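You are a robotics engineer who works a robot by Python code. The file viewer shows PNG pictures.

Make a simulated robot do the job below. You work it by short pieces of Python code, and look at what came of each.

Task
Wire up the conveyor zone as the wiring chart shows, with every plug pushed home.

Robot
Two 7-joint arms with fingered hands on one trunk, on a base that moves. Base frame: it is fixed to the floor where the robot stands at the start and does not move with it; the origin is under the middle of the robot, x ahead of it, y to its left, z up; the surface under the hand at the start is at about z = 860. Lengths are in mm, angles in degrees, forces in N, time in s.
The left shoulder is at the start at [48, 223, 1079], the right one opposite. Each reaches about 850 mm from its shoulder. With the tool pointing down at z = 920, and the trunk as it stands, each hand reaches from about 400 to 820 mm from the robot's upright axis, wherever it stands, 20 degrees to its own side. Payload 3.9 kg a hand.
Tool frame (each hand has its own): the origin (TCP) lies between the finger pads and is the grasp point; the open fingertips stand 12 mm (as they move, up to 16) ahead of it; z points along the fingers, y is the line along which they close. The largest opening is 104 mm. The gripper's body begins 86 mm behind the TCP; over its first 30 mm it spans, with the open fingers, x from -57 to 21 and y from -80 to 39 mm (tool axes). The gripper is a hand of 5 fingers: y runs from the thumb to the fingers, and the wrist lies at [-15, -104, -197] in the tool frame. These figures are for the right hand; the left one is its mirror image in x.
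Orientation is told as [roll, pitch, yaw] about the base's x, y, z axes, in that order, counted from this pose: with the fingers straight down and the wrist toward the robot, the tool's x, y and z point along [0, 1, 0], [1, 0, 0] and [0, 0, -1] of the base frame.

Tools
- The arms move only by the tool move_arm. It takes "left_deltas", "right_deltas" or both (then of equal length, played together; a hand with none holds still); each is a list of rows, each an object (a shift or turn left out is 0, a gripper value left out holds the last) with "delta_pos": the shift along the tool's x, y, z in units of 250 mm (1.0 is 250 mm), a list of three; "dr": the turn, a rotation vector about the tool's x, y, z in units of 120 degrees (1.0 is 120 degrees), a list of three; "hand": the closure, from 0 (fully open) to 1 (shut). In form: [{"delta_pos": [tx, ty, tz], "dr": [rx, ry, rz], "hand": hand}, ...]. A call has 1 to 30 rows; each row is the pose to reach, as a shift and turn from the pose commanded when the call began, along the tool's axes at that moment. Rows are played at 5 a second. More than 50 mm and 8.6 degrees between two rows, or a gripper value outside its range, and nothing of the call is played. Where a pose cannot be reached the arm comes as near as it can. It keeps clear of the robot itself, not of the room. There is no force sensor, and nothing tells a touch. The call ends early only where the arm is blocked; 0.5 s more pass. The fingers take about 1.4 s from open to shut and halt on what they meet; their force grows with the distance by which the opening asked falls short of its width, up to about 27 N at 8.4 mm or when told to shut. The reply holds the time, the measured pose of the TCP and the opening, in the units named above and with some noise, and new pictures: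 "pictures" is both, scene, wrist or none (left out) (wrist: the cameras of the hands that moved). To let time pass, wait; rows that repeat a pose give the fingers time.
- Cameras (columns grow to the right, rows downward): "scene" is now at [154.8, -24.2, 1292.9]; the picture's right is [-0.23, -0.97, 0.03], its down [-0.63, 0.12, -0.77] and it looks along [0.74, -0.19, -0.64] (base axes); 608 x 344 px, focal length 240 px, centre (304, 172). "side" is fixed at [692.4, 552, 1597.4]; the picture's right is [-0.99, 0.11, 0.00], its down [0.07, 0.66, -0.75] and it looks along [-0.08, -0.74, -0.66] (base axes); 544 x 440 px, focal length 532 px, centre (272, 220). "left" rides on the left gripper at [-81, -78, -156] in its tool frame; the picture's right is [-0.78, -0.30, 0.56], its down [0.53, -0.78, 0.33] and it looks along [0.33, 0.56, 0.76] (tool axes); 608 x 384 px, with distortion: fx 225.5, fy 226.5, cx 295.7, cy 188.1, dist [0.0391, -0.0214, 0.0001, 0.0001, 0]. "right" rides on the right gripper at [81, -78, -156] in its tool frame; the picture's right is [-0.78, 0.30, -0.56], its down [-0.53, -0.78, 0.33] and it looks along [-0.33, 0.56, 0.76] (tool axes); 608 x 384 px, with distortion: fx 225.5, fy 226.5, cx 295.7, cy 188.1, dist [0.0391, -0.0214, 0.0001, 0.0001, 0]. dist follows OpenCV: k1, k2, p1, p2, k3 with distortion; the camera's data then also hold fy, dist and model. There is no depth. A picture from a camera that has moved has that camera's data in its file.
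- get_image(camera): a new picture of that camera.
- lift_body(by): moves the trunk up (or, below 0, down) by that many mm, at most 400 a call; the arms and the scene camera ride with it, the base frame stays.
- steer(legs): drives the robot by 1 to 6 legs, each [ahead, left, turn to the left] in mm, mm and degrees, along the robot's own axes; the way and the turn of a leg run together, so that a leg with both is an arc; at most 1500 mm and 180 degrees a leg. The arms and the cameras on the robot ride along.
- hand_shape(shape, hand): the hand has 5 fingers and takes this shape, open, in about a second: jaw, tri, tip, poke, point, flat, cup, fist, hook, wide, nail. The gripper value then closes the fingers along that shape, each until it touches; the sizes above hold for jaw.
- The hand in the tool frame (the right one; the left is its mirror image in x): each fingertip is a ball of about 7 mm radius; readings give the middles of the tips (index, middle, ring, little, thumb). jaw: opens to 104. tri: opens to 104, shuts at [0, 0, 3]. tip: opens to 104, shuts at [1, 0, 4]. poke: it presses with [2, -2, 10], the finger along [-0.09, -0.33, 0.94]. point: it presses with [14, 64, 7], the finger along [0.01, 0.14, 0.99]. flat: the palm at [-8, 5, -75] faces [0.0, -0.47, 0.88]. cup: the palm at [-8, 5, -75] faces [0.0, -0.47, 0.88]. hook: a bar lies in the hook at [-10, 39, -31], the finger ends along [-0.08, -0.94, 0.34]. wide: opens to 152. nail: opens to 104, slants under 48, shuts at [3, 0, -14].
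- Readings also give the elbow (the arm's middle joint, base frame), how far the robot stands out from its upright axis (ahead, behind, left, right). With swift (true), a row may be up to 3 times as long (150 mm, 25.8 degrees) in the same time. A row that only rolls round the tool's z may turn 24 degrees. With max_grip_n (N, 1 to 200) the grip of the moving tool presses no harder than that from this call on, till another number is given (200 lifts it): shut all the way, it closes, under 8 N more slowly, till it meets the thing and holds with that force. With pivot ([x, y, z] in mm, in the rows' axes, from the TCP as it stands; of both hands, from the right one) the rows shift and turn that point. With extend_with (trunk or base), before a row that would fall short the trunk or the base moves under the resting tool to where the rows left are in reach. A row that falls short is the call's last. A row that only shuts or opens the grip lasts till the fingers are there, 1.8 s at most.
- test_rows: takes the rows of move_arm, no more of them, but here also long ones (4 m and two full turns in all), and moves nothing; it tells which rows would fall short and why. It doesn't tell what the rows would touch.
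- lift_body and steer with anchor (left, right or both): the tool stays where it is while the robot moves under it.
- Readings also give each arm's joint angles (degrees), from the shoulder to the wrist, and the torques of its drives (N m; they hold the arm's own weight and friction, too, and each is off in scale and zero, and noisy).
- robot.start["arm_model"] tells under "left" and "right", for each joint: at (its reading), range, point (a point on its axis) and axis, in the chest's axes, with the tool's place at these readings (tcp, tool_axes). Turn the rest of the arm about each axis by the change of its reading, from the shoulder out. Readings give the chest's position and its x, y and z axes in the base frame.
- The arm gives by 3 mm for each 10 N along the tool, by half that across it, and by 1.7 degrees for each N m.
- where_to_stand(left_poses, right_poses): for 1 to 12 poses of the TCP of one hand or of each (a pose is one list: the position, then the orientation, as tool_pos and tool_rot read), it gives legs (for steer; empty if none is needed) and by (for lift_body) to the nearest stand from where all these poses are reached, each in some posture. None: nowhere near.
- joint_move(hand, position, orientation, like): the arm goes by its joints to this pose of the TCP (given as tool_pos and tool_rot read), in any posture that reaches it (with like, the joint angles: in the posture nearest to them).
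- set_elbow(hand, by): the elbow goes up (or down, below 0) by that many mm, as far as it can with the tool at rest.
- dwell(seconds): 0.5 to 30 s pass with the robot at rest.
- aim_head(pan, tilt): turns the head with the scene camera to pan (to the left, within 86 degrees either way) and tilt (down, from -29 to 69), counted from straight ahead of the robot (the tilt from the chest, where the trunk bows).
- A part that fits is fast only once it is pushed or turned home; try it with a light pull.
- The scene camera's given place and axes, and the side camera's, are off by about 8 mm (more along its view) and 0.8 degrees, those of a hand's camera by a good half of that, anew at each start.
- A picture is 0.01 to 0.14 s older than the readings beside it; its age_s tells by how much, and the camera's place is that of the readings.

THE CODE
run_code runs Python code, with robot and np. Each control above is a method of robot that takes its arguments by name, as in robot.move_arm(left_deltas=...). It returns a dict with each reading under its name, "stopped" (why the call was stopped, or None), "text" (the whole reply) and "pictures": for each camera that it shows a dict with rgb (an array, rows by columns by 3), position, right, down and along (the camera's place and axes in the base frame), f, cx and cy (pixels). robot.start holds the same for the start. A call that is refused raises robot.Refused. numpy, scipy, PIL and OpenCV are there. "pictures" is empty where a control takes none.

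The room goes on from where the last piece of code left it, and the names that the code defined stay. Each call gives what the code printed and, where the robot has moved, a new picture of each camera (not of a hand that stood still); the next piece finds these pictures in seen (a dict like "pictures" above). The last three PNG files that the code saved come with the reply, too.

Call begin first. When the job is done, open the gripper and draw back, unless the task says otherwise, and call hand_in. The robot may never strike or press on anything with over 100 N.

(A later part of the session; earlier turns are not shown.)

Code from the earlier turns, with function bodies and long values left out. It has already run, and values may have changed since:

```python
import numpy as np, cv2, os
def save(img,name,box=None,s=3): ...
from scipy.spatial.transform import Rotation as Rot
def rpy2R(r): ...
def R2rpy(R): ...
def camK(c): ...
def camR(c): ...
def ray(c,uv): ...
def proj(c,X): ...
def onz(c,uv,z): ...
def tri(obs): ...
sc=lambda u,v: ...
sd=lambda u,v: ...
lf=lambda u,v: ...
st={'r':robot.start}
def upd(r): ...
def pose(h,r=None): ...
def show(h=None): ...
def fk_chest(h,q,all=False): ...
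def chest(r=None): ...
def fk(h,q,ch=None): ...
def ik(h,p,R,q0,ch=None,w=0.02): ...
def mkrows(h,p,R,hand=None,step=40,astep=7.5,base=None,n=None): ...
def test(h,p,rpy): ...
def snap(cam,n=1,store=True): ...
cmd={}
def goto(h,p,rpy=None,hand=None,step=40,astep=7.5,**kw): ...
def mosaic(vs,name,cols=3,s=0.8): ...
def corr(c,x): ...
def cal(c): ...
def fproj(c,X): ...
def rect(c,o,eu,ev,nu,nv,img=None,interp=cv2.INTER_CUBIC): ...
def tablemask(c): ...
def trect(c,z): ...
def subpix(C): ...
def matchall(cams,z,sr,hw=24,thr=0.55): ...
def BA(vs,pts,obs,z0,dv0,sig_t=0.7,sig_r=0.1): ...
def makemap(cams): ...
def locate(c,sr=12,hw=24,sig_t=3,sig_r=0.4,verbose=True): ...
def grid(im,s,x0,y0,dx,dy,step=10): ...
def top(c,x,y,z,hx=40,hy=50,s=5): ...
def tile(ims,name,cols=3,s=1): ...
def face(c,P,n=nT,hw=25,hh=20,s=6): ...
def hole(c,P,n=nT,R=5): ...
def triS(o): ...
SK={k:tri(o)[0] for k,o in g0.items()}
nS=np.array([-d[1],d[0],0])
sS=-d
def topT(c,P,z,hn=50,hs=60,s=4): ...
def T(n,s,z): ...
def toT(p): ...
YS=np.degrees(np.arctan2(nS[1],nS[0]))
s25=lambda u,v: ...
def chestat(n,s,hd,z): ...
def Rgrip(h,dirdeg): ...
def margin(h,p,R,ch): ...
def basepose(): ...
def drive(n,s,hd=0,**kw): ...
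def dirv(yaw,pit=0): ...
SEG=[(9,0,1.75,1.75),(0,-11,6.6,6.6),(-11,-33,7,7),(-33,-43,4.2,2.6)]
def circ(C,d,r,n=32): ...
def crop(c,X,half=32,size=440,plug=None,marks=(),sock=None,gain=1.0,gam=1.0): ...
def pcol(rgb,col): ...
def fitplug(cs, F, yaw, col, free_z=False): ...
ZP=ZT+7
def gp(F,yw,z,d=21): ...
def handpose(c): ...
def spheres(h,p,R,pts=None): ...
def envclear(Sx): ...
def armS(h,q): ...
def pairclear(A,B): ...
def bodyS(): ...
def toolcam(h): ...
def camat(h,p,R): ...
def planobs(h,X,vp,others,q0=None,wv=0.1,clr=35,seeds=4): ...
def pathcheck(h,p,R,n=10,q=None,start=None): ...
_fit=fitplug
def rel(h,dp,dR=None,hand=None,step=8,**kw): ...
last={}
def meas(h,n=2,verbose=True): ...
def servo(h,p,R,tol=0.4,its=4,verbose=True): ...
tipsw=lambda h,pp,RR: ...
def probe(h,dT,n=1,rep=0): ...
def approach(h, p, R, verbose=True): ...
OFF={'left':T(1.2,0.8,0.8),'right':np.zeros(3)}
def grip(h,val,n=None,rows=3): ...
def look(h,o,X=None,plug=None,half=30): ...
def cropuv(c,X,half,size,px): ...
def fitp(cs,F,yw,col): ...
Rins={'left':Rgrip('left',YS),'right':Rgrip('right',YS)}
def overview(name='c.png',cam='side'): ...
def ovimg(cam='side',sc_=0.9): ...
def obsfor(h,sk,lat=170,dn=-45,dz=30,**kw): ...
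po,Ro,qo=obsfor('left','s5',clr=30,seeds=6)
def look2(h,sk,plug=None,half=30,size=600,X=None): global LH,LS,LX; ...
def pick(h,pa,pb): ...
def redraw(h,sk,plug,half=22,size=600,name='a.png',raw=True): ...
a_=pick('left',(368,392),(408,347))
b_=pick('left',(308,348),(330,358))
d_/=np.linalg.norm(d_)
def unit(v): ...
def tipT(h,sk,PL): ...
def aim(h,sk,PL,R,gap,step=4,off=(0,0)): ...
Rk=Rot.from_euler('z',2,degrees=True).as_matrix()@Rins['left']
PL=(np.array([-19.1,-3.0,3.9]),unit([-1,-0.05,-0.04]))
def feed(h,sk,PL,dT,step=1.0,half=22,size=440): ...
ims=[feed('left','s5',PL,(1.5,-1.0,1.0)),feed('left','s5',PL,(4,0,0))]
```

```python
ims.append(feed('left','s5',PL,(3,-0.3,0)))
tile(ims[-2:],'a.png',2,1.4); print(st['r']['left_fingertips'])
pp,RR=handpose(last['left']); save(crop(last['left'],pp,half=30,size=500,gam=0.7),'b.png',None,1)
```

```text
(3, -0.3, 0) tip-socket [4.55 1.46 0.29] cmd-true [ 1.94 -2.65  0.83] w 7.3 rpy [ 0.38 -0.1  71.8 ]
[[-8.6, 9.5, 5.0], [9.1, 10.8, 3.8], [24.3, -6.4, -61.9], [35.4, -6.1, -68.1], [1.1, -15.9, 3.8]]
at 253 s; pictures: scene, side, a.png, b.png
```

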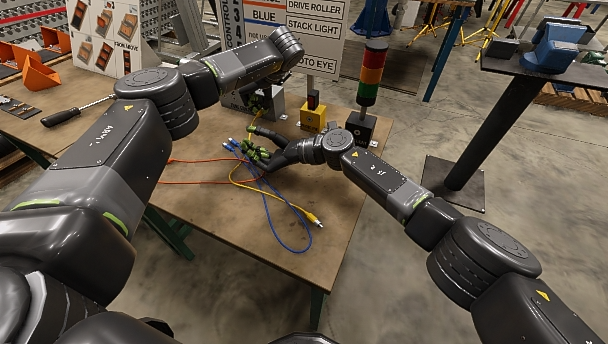

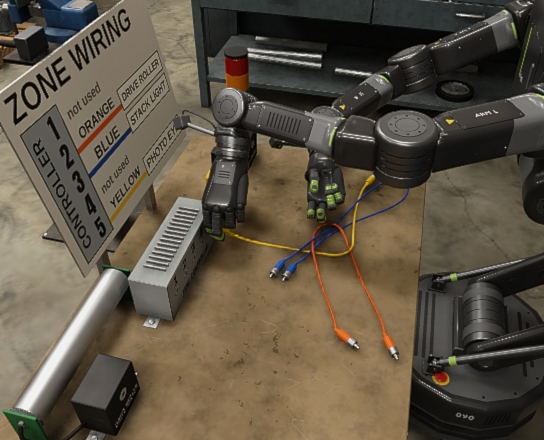

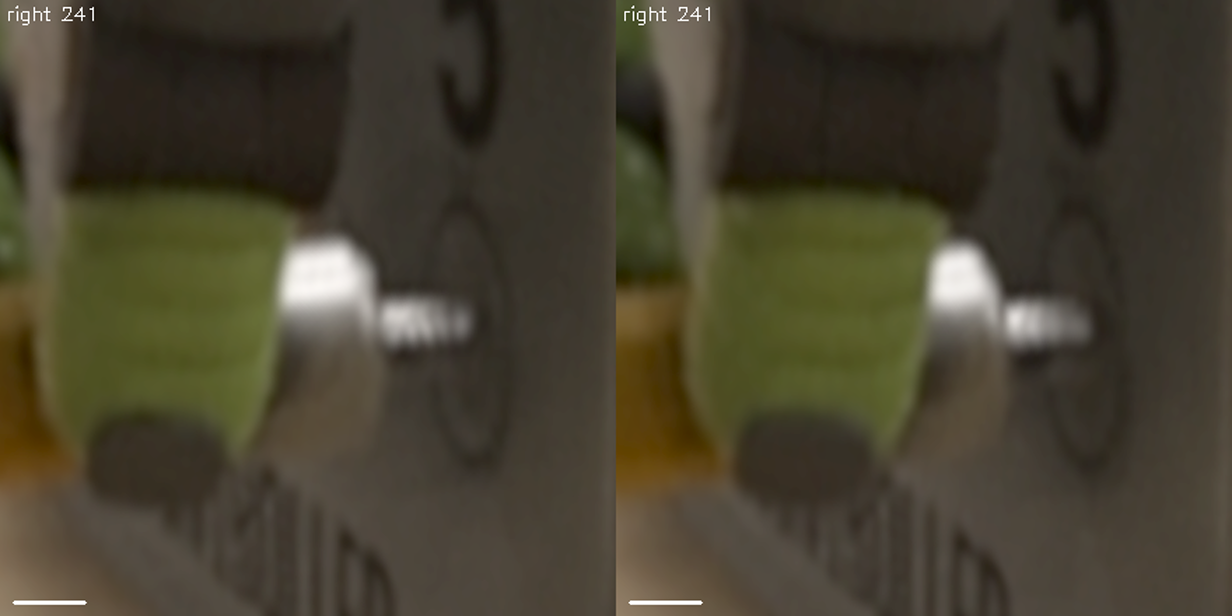

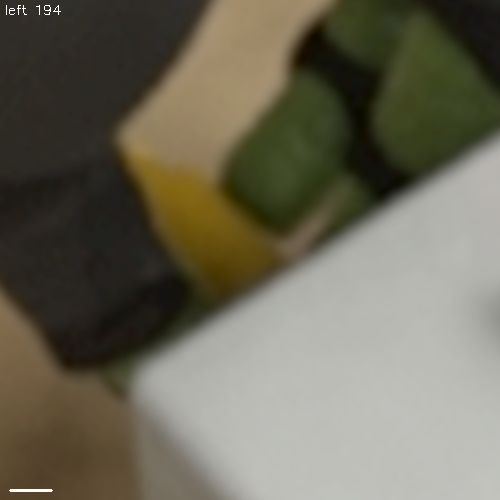

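```python
rel('left',T(-12,0,0),step=3)
ims=look2('left','s5',half=30,size=440)
goto('left',T(695,66,900),step=8); goto('left',T(690,66,875),step=5)
grip('left',0.74,rows=3); rel('left',[0,0,35],step=10)
pp,RR=meas('left',3); co=locate(snap('right',3))
ims+=[crop(c,T(690,66,868),half=50,size=440) for c in (last['left'],co)]
tile(ims,'a.png',4); overview()
```

```text
locate left 53 med 0.07 rot [0.09 0.02 0.06] t [-0.23  0.08  0.85]
locate right 137 med 0.17 rot [-0.09  0.23  0.31] t [1.03 1.31 0.72]
tcp-socket T [-33.68   2.35   4.82] rpy [ 0.25  0.02 71.86]
left width 29.3 [[-8.5, 21.5, 4.4], [8.8, 20.6, 4.3], [0.0, -21.7, 2.0]]
locate left 83 med 0.07 rot [-0.03  0.05 -0.08] t [-1.25 -0.12  0.78]
locate right 109 med 0.17 rot [-0.07  0.21  0.31] t [1.06 1.38 0.56]
at 261 s; pictures: scene, left, side, a.png, c.png
```

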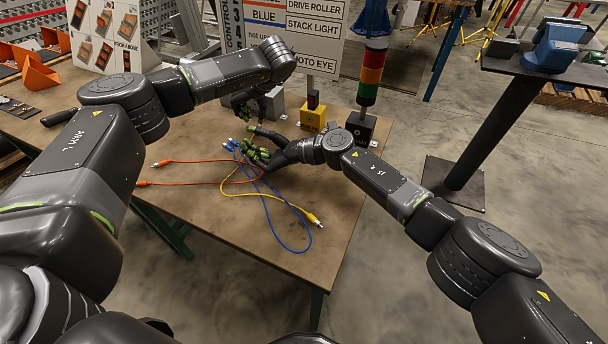

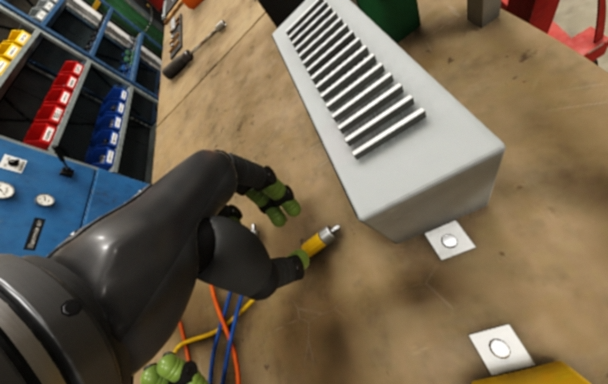

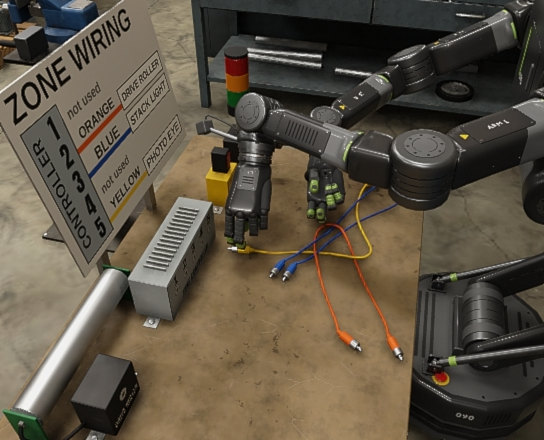

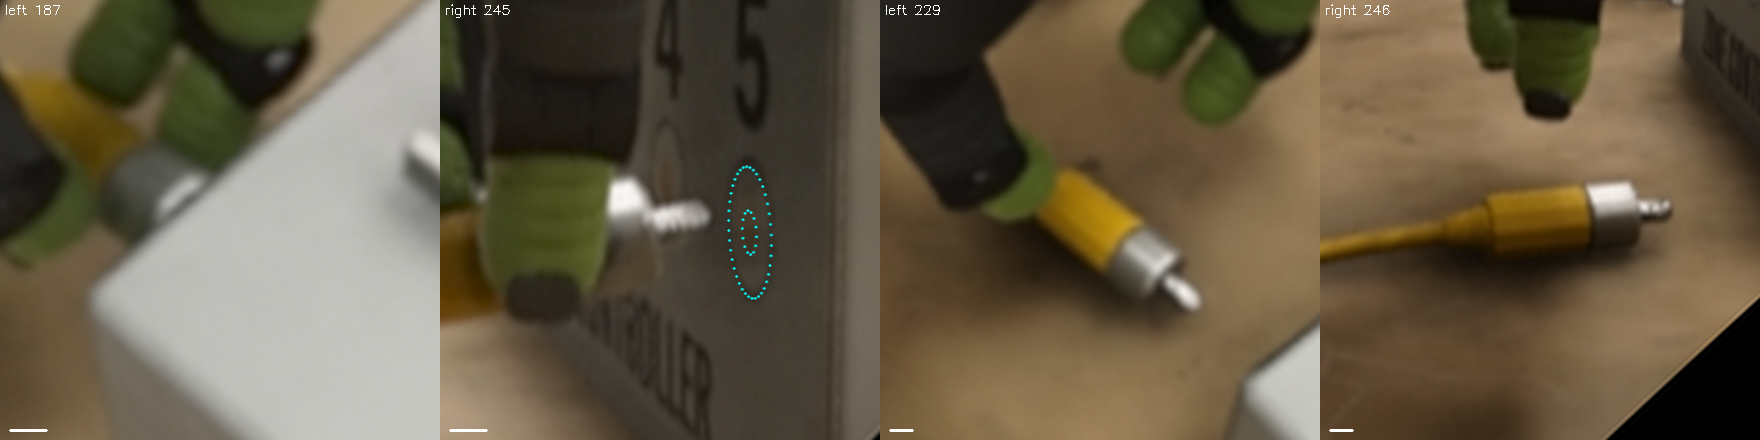

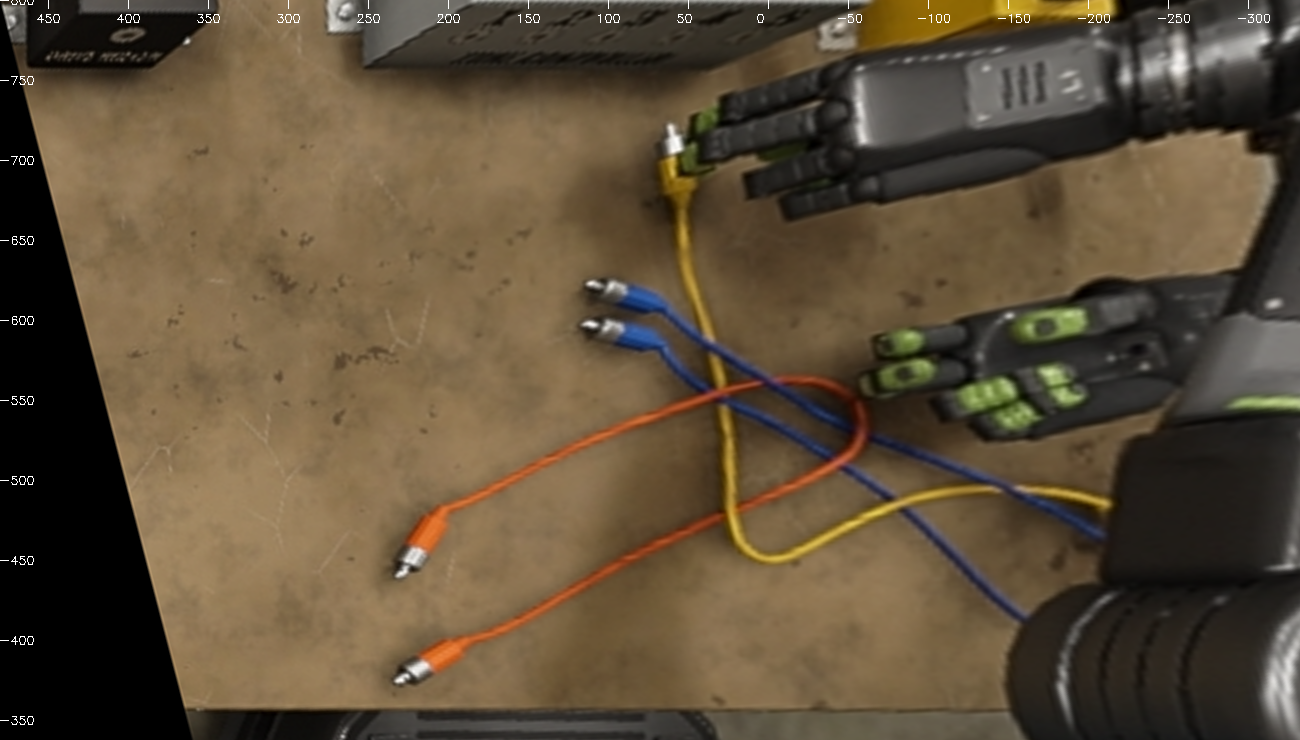

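```python
goto('left',T(680,70,990),step=30)
pathcheck('left',T(430,200,990),rpy2R([0,0,YS+25]))
goto('left',T(430,200,990),[0,0,YS+25]); goto('left',T(400,205,940))
pp,RR=meas('left',3); cs=cal(snap('side',3)); cc=locate(snap('scene',3))
def topN(c,n,s,z=None,hn=50,hs=50,k=5):
    return grid(rect(c,T(n+hn,s+hs,ZP if z is None else z),-sS/k,-nS/k,2*hs*k,2*hn*k),k,s+hs,n+hn,-1/k,-1/k)
tile([topN(c,430,210,hn=70,hs=55,k=4) for c in (last['left'],cs,cc)],'a.png',3)
```

```text
path ikerr 0.0 env [ 93. 112. 118. 118. 118. 118. 118. 118. 118. 118.] arm [ 90.  81.  81.  89. 104. 124. 147. 172. 197. 216.] q [ 104.  114.  -88.  118. -107.   70. -149.]
locate left 136 med 0.05 rot [ 0.05 -0.09 -0.09] t [ 0.96 -0.83  0.42]
locate scene 180 med 0.06 rot [-0.02  0.    0.01] t [-0.07 -0.01  0.35]
at 266 s; pictures: scene, left, side, a.png
```

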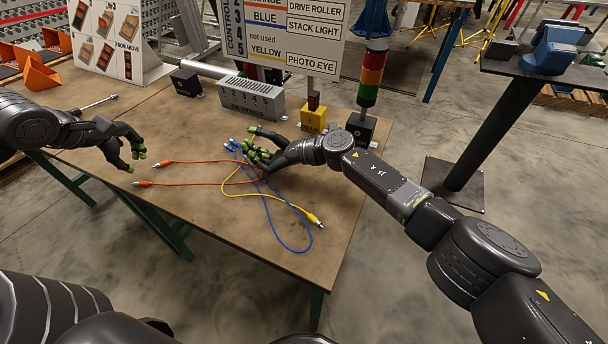

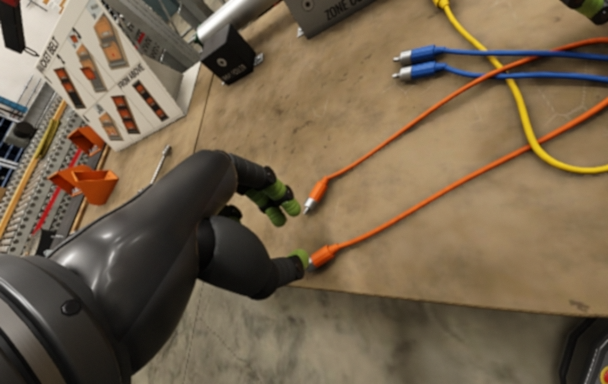

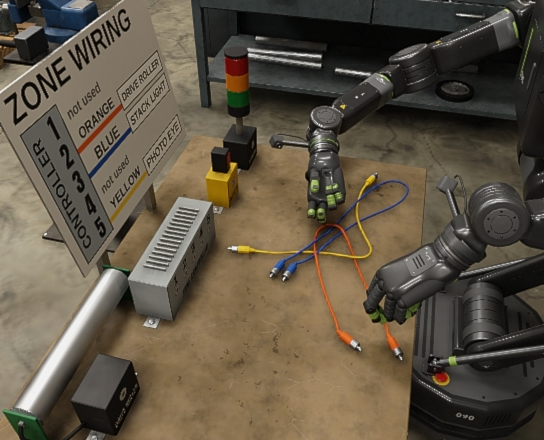

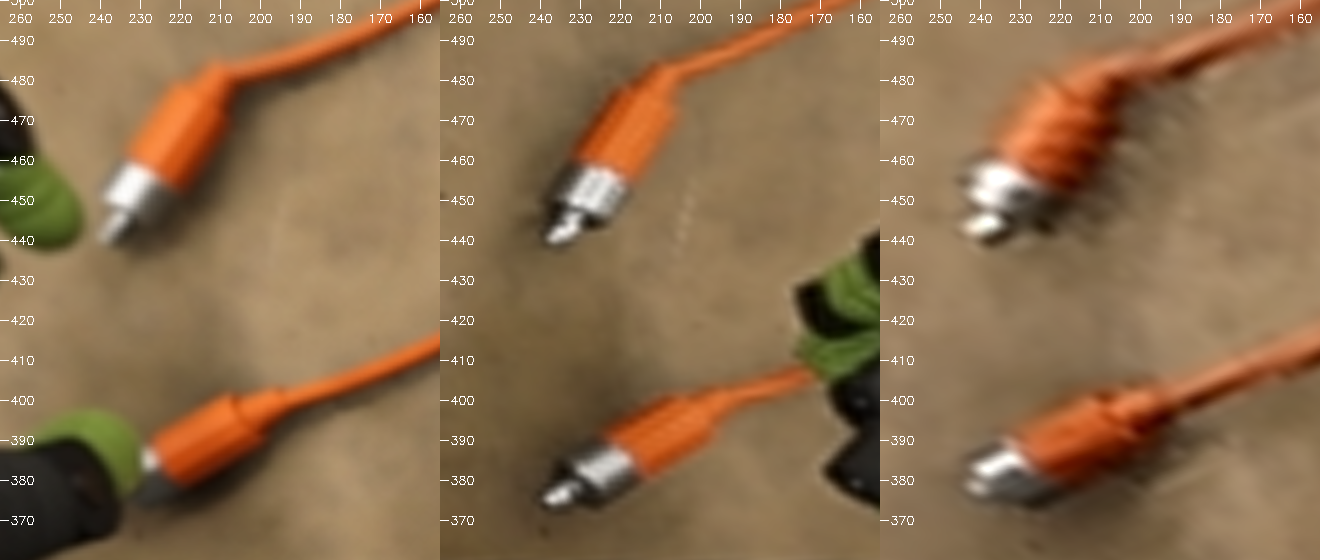

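```python
OFF['left']=T(0.3,0.5,0)
def shift(h,c0,yaw0,c1,yaw1,op=0.72):
    R0_=rpy2R([0,0,YS+yaw0]); R1_=rpy2R([0,0,YS+yaw1])
    goto(h,T(*c0,915),R0_,hand=op); approach(h,T(*c0,885),R0_); approach(h,T(*c0,872.5),R0_)
    grip(h,1,4,4); rel(h,[0,0,5],step=3)
    goto(h,T(*c1,878),R1_,step=8,astep=5); goto(h,T(*c1,873.5),step=3); upd(robot.dwell(seconds=0.5)); print('w',st['r'][h+'_width'])
    grip(h,op,rows=3); rel(h,[0,0,45],step=12)
pathcheck('left',T(463,223,873),rpy2R([0,0,YS+56]))
shift('left',(462.5,223),55.7,(570,238),5); ims=[ovimg()]
tile(ims,'a.png',1)
```

```text
path ikerr 0.0 env [61. 54. 48. 41. 34. 28. 21. 14.  8.  1.] arm [211. 199. 187. 176. 164. 154. 143. 134. 126. 118.] q [ 101.  101. -111.  113. -134.   68. -100.]
  at errT [-0.14  1.21 -0.63] rot [-0.22  0.07 -0.19]
  at errT [-0.1  -0.89  2.03] rot [-0.2   0.13 -0.24]
left width 9.1 [[-9.2, 10.0, 4.3], [9.5, 9.9, 3.9], [0.5, -15.9, 3.0]]
w 9.0
left width 27.3 [[-9.2, 21.8, 4.2], [9.5, 22.5, 5.0], [0.6, -23.2, 3.2]]
at 285 s; pictures: scene, left, side, a.png
```

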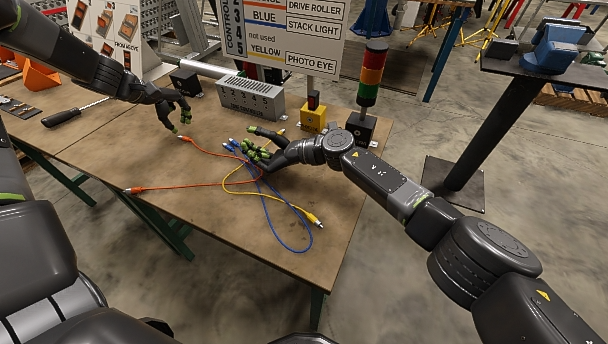

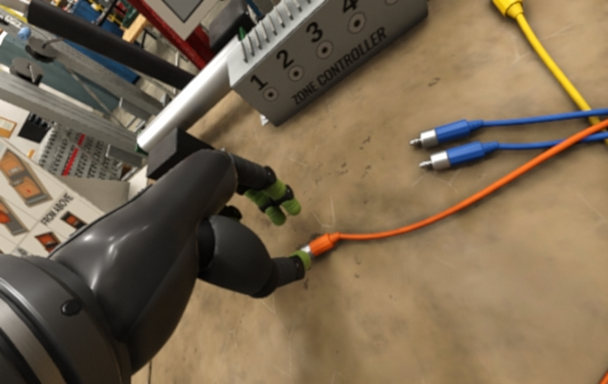

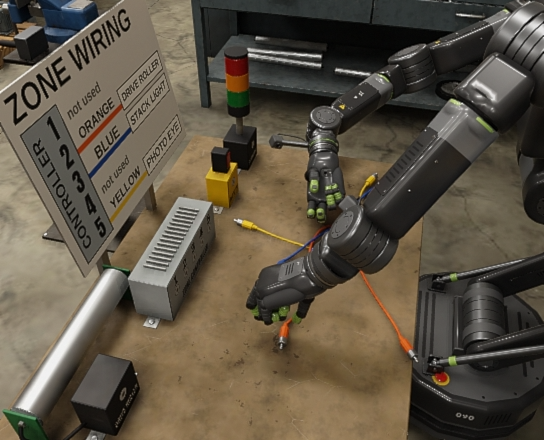

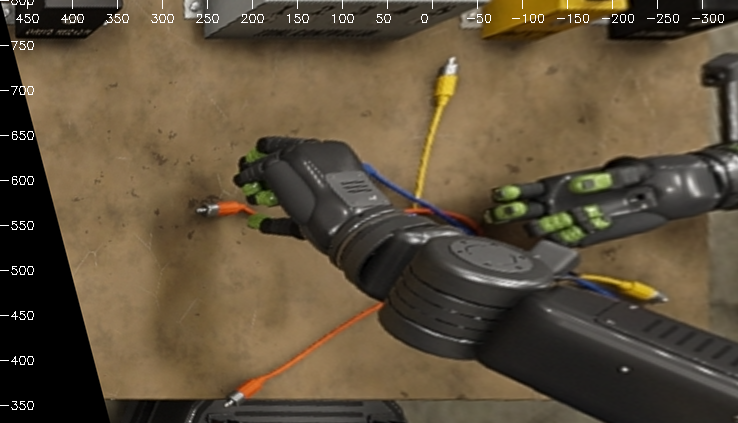

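```python
goto('left',T(560,238,950)); goto('left',T(375,190,945),[0,0,YS+35])
pp,RR=meas('left',3); cs=cal(snap('side',3)); cc=locate(snap('scene',3))
tile([topN(c,375,210,hn=45,hs=50,k=5) for c in (last['left'],cs,cc)],'a.png',3); show('left')
```

```text
locate left 139 med 0.05 rot [-0.03  0.02 -0.05] t [-0.81 -0.25  1.05]
locate scene 177 med 0.07 rot [-0.01  0.    0.01] t [ 0.04 -0.08  0.42]
left [417.4, 48.8, 945.7] [-0.3, 0.2, 14.7] w 27.3 q [21.6, 137.7, -61.8, 128.5, -131.2, 17.2, -90.4] elb [112.1, 62.8, 1371.2]
at 289 s; pictures: scene, left, side, a.png
```

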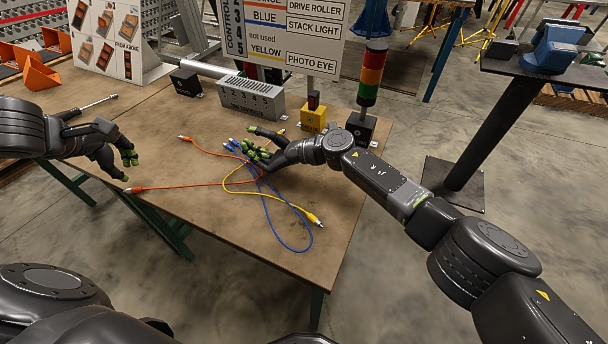

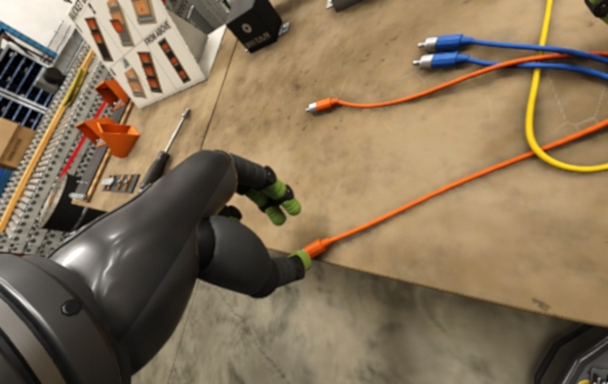

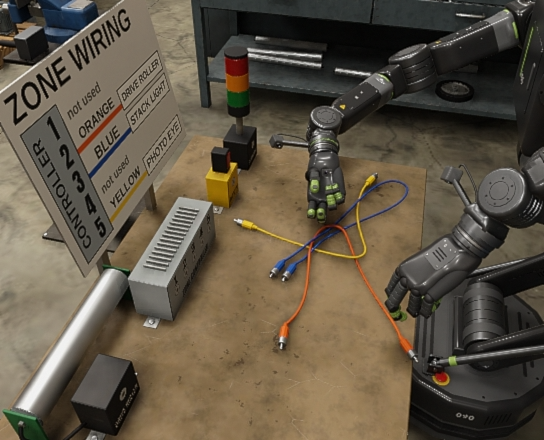

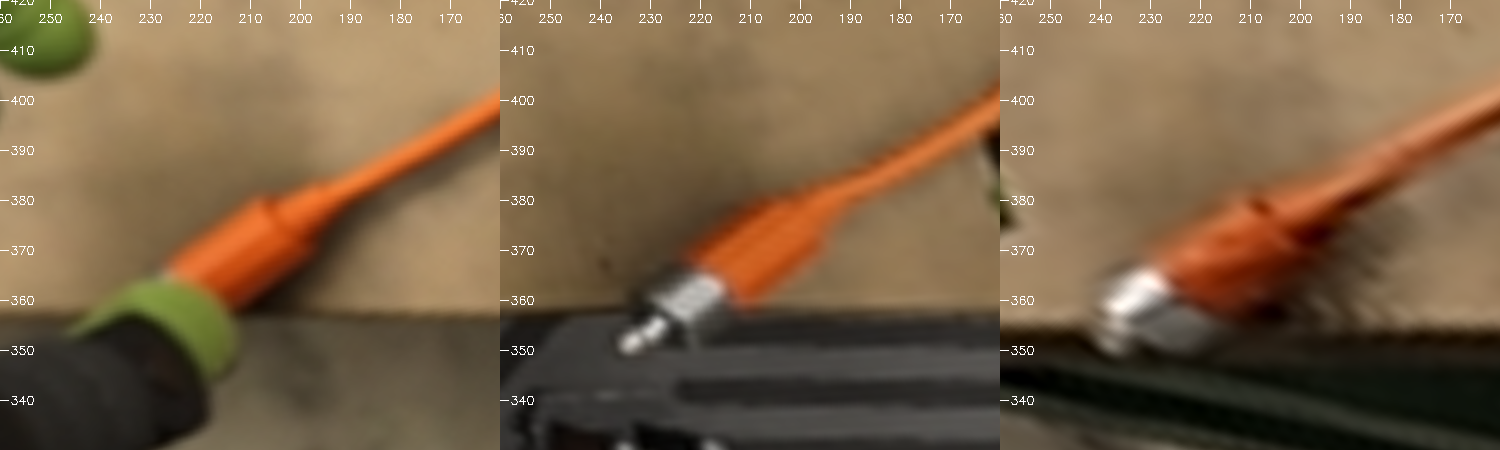

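```python
shift('left',(367,212.5),36,(490,235),-5,op=0.68); ims=[ovimg()]
goto('left',T(500,200,990)); ims.append(ovimg())
tile(ims,'a.png',2); show('left')
```

```text
at errT [-0.16  1.1   0.31] rot [-0.23  0.09 -0.16]
  at errT [ 2.07  1.04 -0.68] rot [-0.33 -0.27 -0.18]
left width 6.5 [[-8.7, 11.5, 4.5], [9.0, 12.0, 5.3], [0.3, -14.2, 3.1]]
w 6.3
left width 34.4 [[-9.5, 23.6, 4.5], [7.2, 24.1, 3.8], [-0.7, -24.7, 3.1]]
left [539.2, 13.4, 988.5] [-0.1, -0.1, -25.4] w 34.4 q [-12.2, 143.5, -44.7, 98.8, -139.5, -30.5, -93.7] elb [235.2, -14.4, 1386.5]
at 306 s; pictures: scene, left, side, a.png
```

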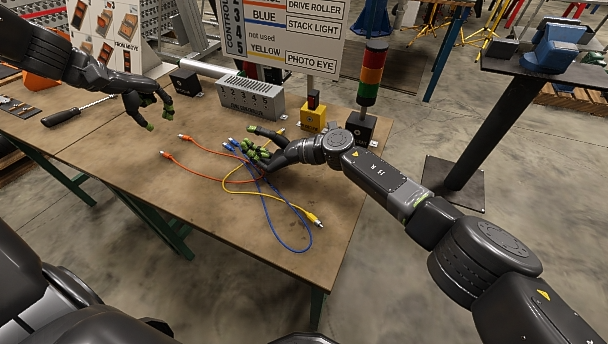

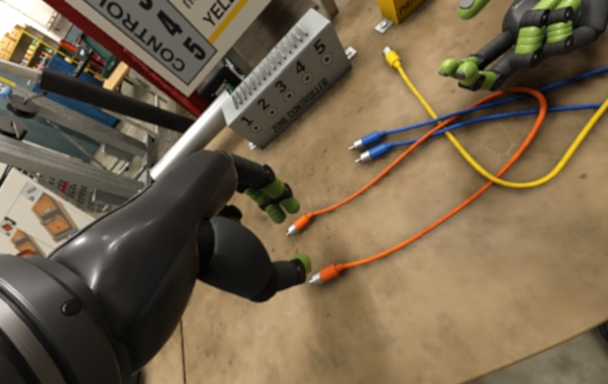

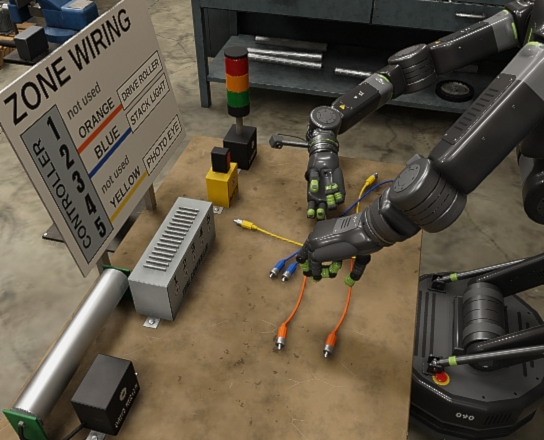

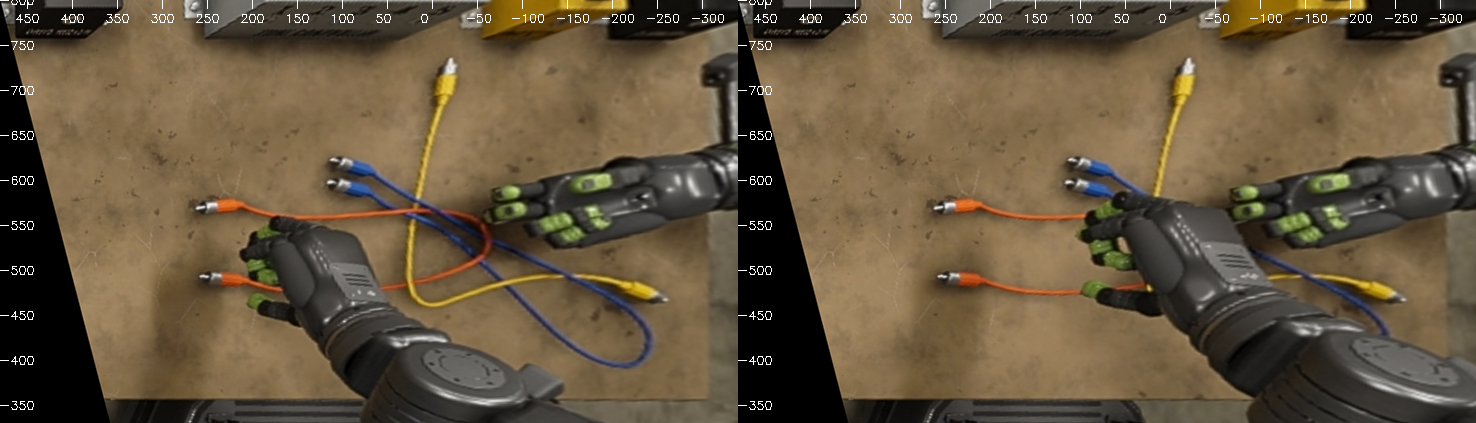

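```python
obsS5=(po,Ro,qo)
goto('left',T(500,180,1100),[0,0,YS+20])
qq,e=ik('left',T(560,120,1080),rpy2R([0,0,YS+45]),[100,45,-88,90,-115,100,-90]); print(qq,e)
r=upd(robot.joint_move(hand='left',position=list(T(560,120,1080)),orientation=[0,0,YS+45],like=list(qq))); cmd.pop('left',None); show('left')
goto('right',po-sS*70+np.array([0,0,10]),Ro)
pathcheck('left',T(690,-10,950),Rgrip('left',YS-13))
```

```text
goto miss left [  5.12  11.25 -58.1 ] 13.39285556505518 .8, 4.1], [-24.7, -6.8, -54.7], [-35.6, -8.5, -61.7], [-0.2, -23.0, 2.8]]
right_joint angles: [68.7, -15.4, -79.9, 45.1, -42.8, 42.6, -75.6]
right_joint torques: [14.49, -6.46, 8.43, 2.12, 0.9, -0.02, -0.08]
right_elbow: [232.4, -596.6, 1020.6]
left joints allow a turn about the tool's z of: [130.0, 0.0]
trunk travel left (down, up): [-264.0, 127.0]
robot x, y, heading: [-18.4, -378.6, -21.0]
stands out: [527.0, 387.0, 620.0, 287.0]
chest position: [-27.8, -370.0, 1148.8]
chest axes: [[0.9326, -0.3556, -0.0609], [0.3561, 0.9344, -0.0028], [0.0579, -0.0191, 0.9981]]
head pan, tilt: [25.1, 45.1]
[ 108.02   79.07  -81.95  107.61 -116.46   98.21 -113.39] 0.004900929451009692
left [568.4, -82.5, 1080.3] [-0.2, 0.0, 24.7] w 34.5 q [99.2, 79.3, -72.7, 108.0, -117.6, 99.0, -113.9] elb [274.5, 90.2, 1166.4]
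path ikerr 0.0 env [194. 177. 159. 142. 125. 108.  91.  74.  58.  46.] arm [174. 155. 137. 121. 107.  95.  88.  84.  80.  78.] q [  87.   41.  -82.   79. -130.  108.  -72.]
at 313 s; pictures: scene, right, left, side
```

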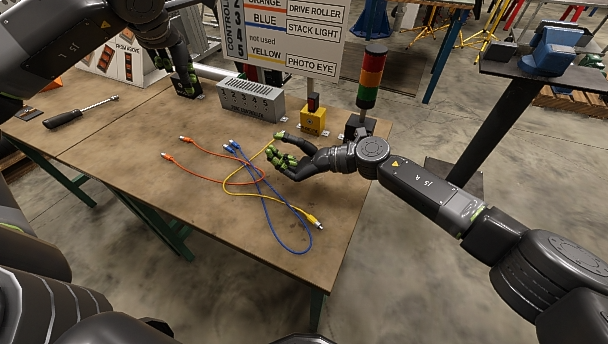

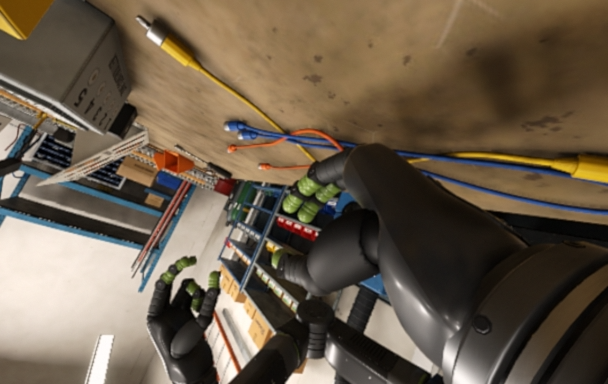

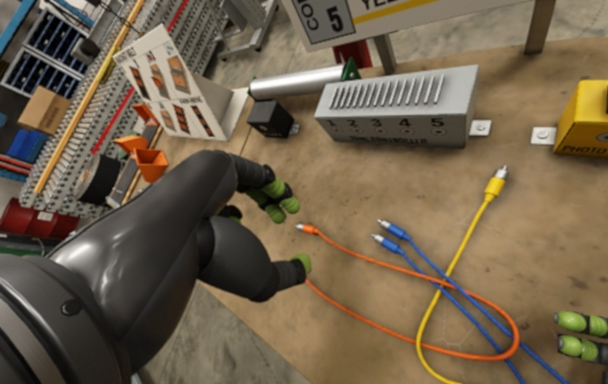

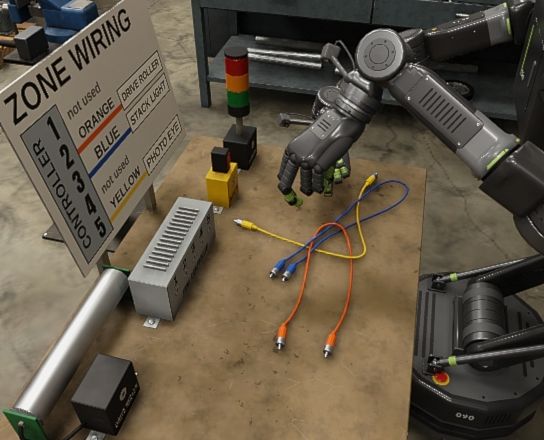

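```python
goto('left',T(660,10,980),Rgrip('left',YS-13)); goto('left',T(695,-15,935))
pp,RR=meas('left',3); cl=last['left']; cr=locate(snap('right',3))
F,yw=fitp([cl,cr],T(722,-19,ZP),YS-13,'y'); print(toT(F),yw-YS)
tile([crop(c,F-15*dirv(yw),half=35,size=500,plug=(F,dirv(yw))) for c in (cl,cr)],'a.png',2)
```

```text
locate left 58 med 0.1 rot [ 0.12 -0.03 -0.02] t [-1.4   0.5   0.15]
locate right 73 med 0.14 rot [-0.06  0.21  0.26] t [0.86 1.01 0.56]
[724.45  -8.87 867.8 ] -10.26252779663734
at 317 s; pictures: scene, left, side, a.png
```

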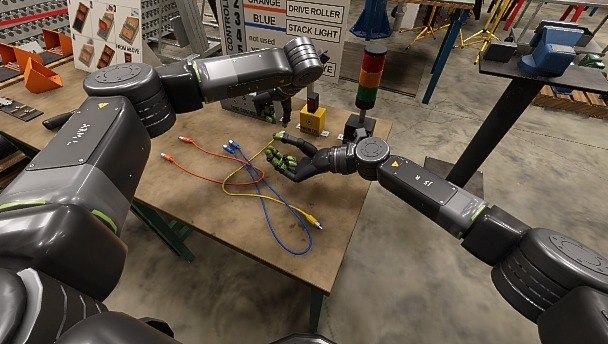

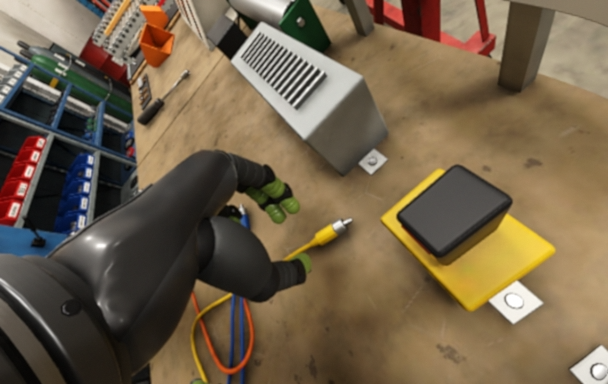

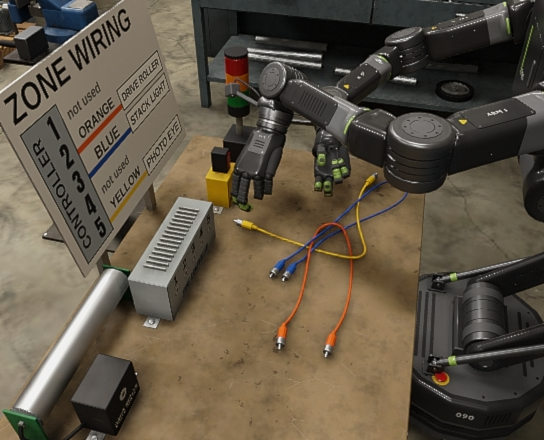

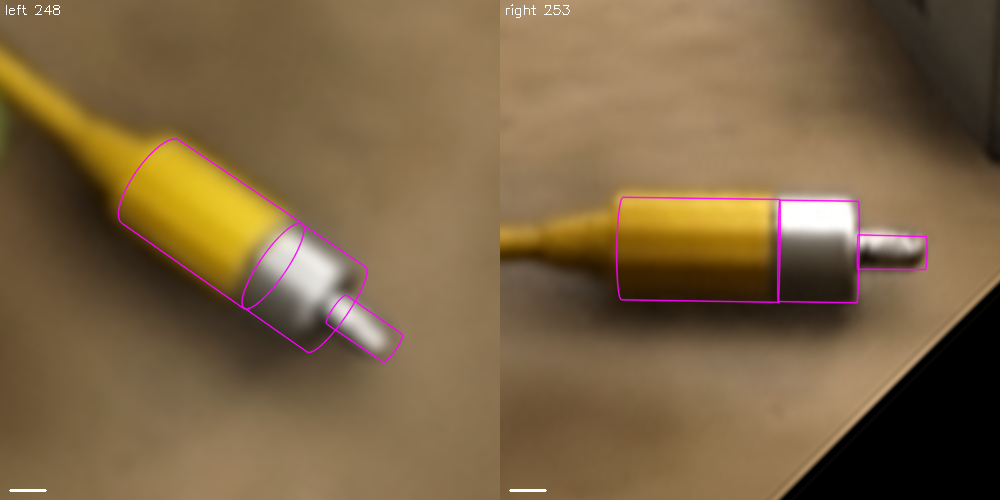

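```python
def fitp(cs,F,yw,col):
    F,yw=_fit(cs,F-1.0*dirv(yw),yw,col); return F+1.0*dirv(yw),yw
c0=toT(gp(F,yw,0,20))[:2]
shift('left',c0,yw-YS+90,(690,38),86)
r=upd(robot.hand_shape(shape='nail',hand='left')); grip('left',0.75,200,3)
goto('right',obsS5[0]-sS*30,obsS5[1])
pp,RR=meas('left',3); cl=last['left']; cr=locate(snap('right',3))
F,yw=fitp([cl,cr],T(710,37,ZP),YS-4,'y'); print(toT(F),yw-YS)
tile([crop(c,F-15*dirv(yw),half=35,size=500,plug=(F,dirv(yw))) for c in (cl,cr)],'a.png',2)
```

```text
at errT [-2.4   1.96  2.27] rot [ 0.26  0.17 -0.35]
  at errT [-1.5   0.94  1.71] rot [ 0.2   0.12 -0.3 ]
left width 7.1 [[-9.0, 10.1, 4.6], [9.6, 8.6, 5.0], [0.3, -15.8, 3.5]]
w 7.1
left width 27.5 [[-9.0, 22.0, 4.1], [9.1, 22.0, 3.8], [-0.2, -23.6, 2.9]]
left width 26.5 [[-1.7, 21.8, -13.9], [8.6, -4.3, -46.8], [-2.2, -21.4, -15.2]]
locate left 70 med 0.07 rot [ 0.    0.01 -0.02] t [-0.37 -0.3   0.74]
locate right 88 med 0.18 rot [-0.    0.11  0.2 ] t [0.63 1.67 0.68]
[709.84  46.08 867.8 ] 4.209667032097542
at 335 s; pictures: scene, right, left, side, a.png
```

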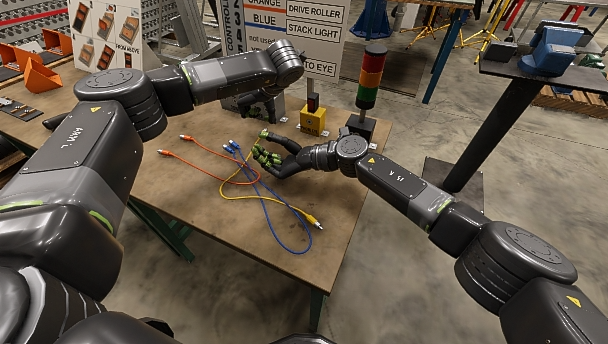

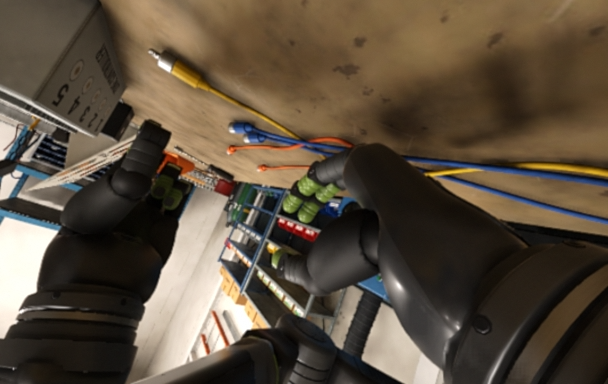

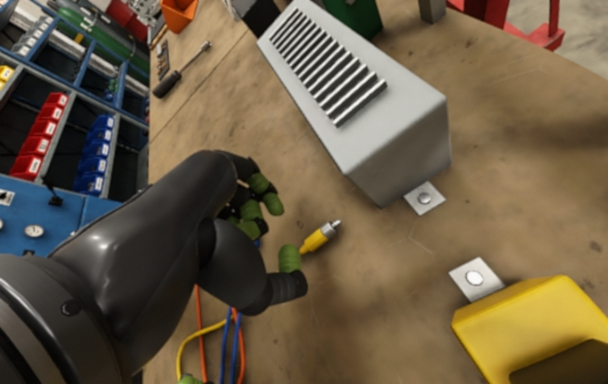

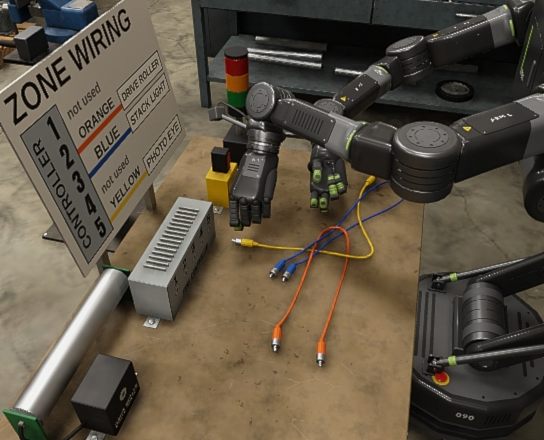

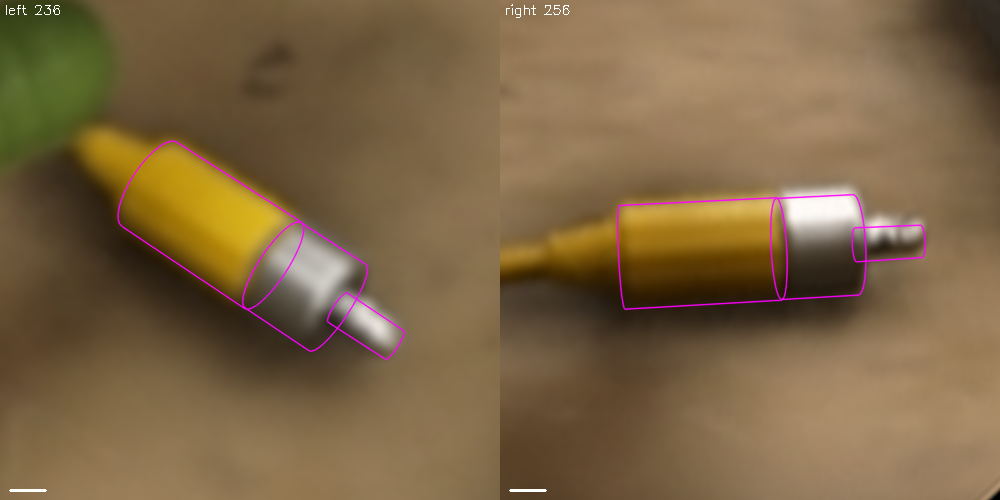

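```python
R_=Rgrip('left',yw)
approach('left',gp(F,yw,880,25.5),R_); approach('left',gp(F,yw,860,25.5),R_); pp,RR=approach('left',gp(F,yw,853,25.5),R_)
def lookN(h,half=28,size=400):
    o='left' if h=='right' else 'right'
    pp,RR=meas(h,2,False); co=locate(snap(o,3),sr=6,verbose=False); last[o]=co
    X=pp+RR@np.array([10*(1 if h=='right' else -1),0,-14])
    return [crop(c,X,half=half,size=size,gam=0.75) for c in (last[h],co)]
ims=lookN('left')
grip('left',1,5,4); ims+=lookN('left')
rel('left',[0,0,12],step=8); grip('left',1,rows=1); ims+=lookN('left')
grip('left',1,12,3); ims+=lookN('left')
tile(ims[0::2]+ims[1::2],'a.png',4)
```

```text
at errT [-3.33 -0.31  0.28] rot [ 0.01  0.18 -0.31]
  at errT [-2.45 -0.58  1.38] rot [ 0.07  0.16 -0.22]
  at errT [-0.9  -0.09  2.04] rot [ 0.1   0.22 -0.21]
locate: few right 5
left width 8.9 [[-4.5, 10.6, -13.6], [9.6, -4.2, -54.5], [-2.2, -13.4, -15.1]]
locate: few right 5
left width 8.9 [[-4.5, 10.6, -13.6], [9.0, -2.8, -57.4], [-2.2, -13.4, -15.1]]
left width 7.8 [[-5.5, 10.4, -13.6], [8.9, -2.5, -57.8], [-2.2, -13.4, -15.1]]
locate: few right 5
at 349 s; pictures: scene, left, side, a.png
```

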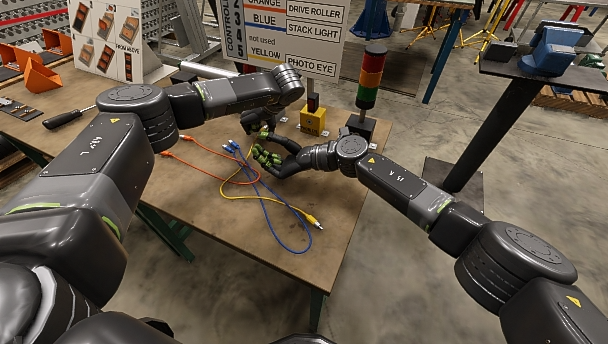

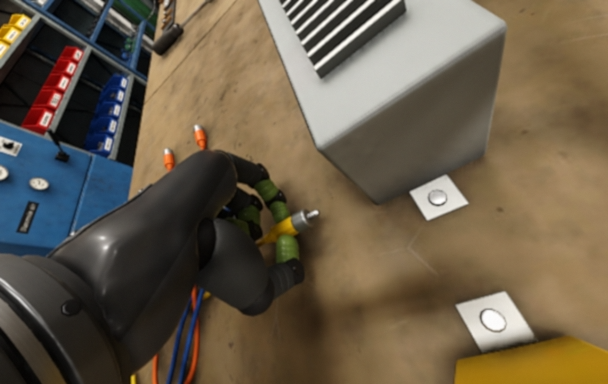

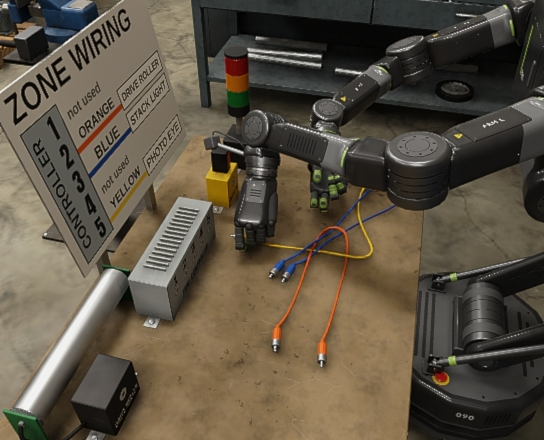

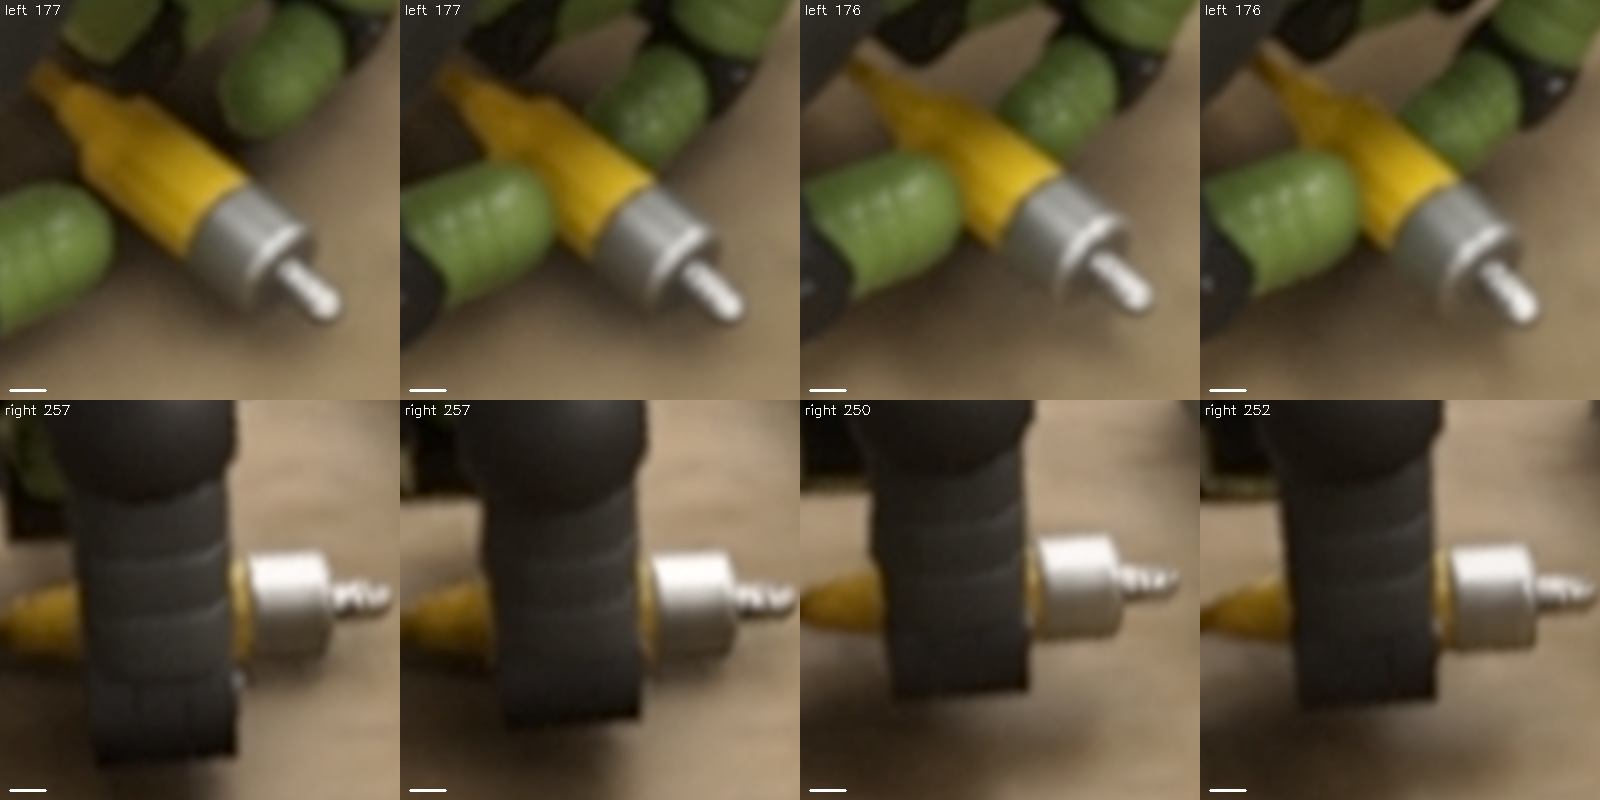

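```python
ims=ims[-2:]
upd(robot.dwell(seconds=5)); grip('left',1,rows=1); ims+=lookN('left')
grip('left',1,18,3); ims+=lookN('left')
upd(robot.dwell(seconds=5)); grip('left',1,rows=1); ims+=lookN('left')
tile(ims[0::2]+ims[1::2],'a.png',4)
```

```text
left width 7.7 [[-5.5, 10.4, -13.6], [8.9, -2.5, -57.8], [-5.5, -14.1, -14.9]]
left width 7.6 [[-4.3, 8.2, -14.3], [8.9, -2.5, -57.8], [-5.1, -13.0, -14.1]]
left width 7.7 [[-4.3, 8.2, -14.3], [8.9, -2.5, -57.8], [-2.7, -13.2, -14.4]]
at 362 s; pictures: scene, side, a.png
```

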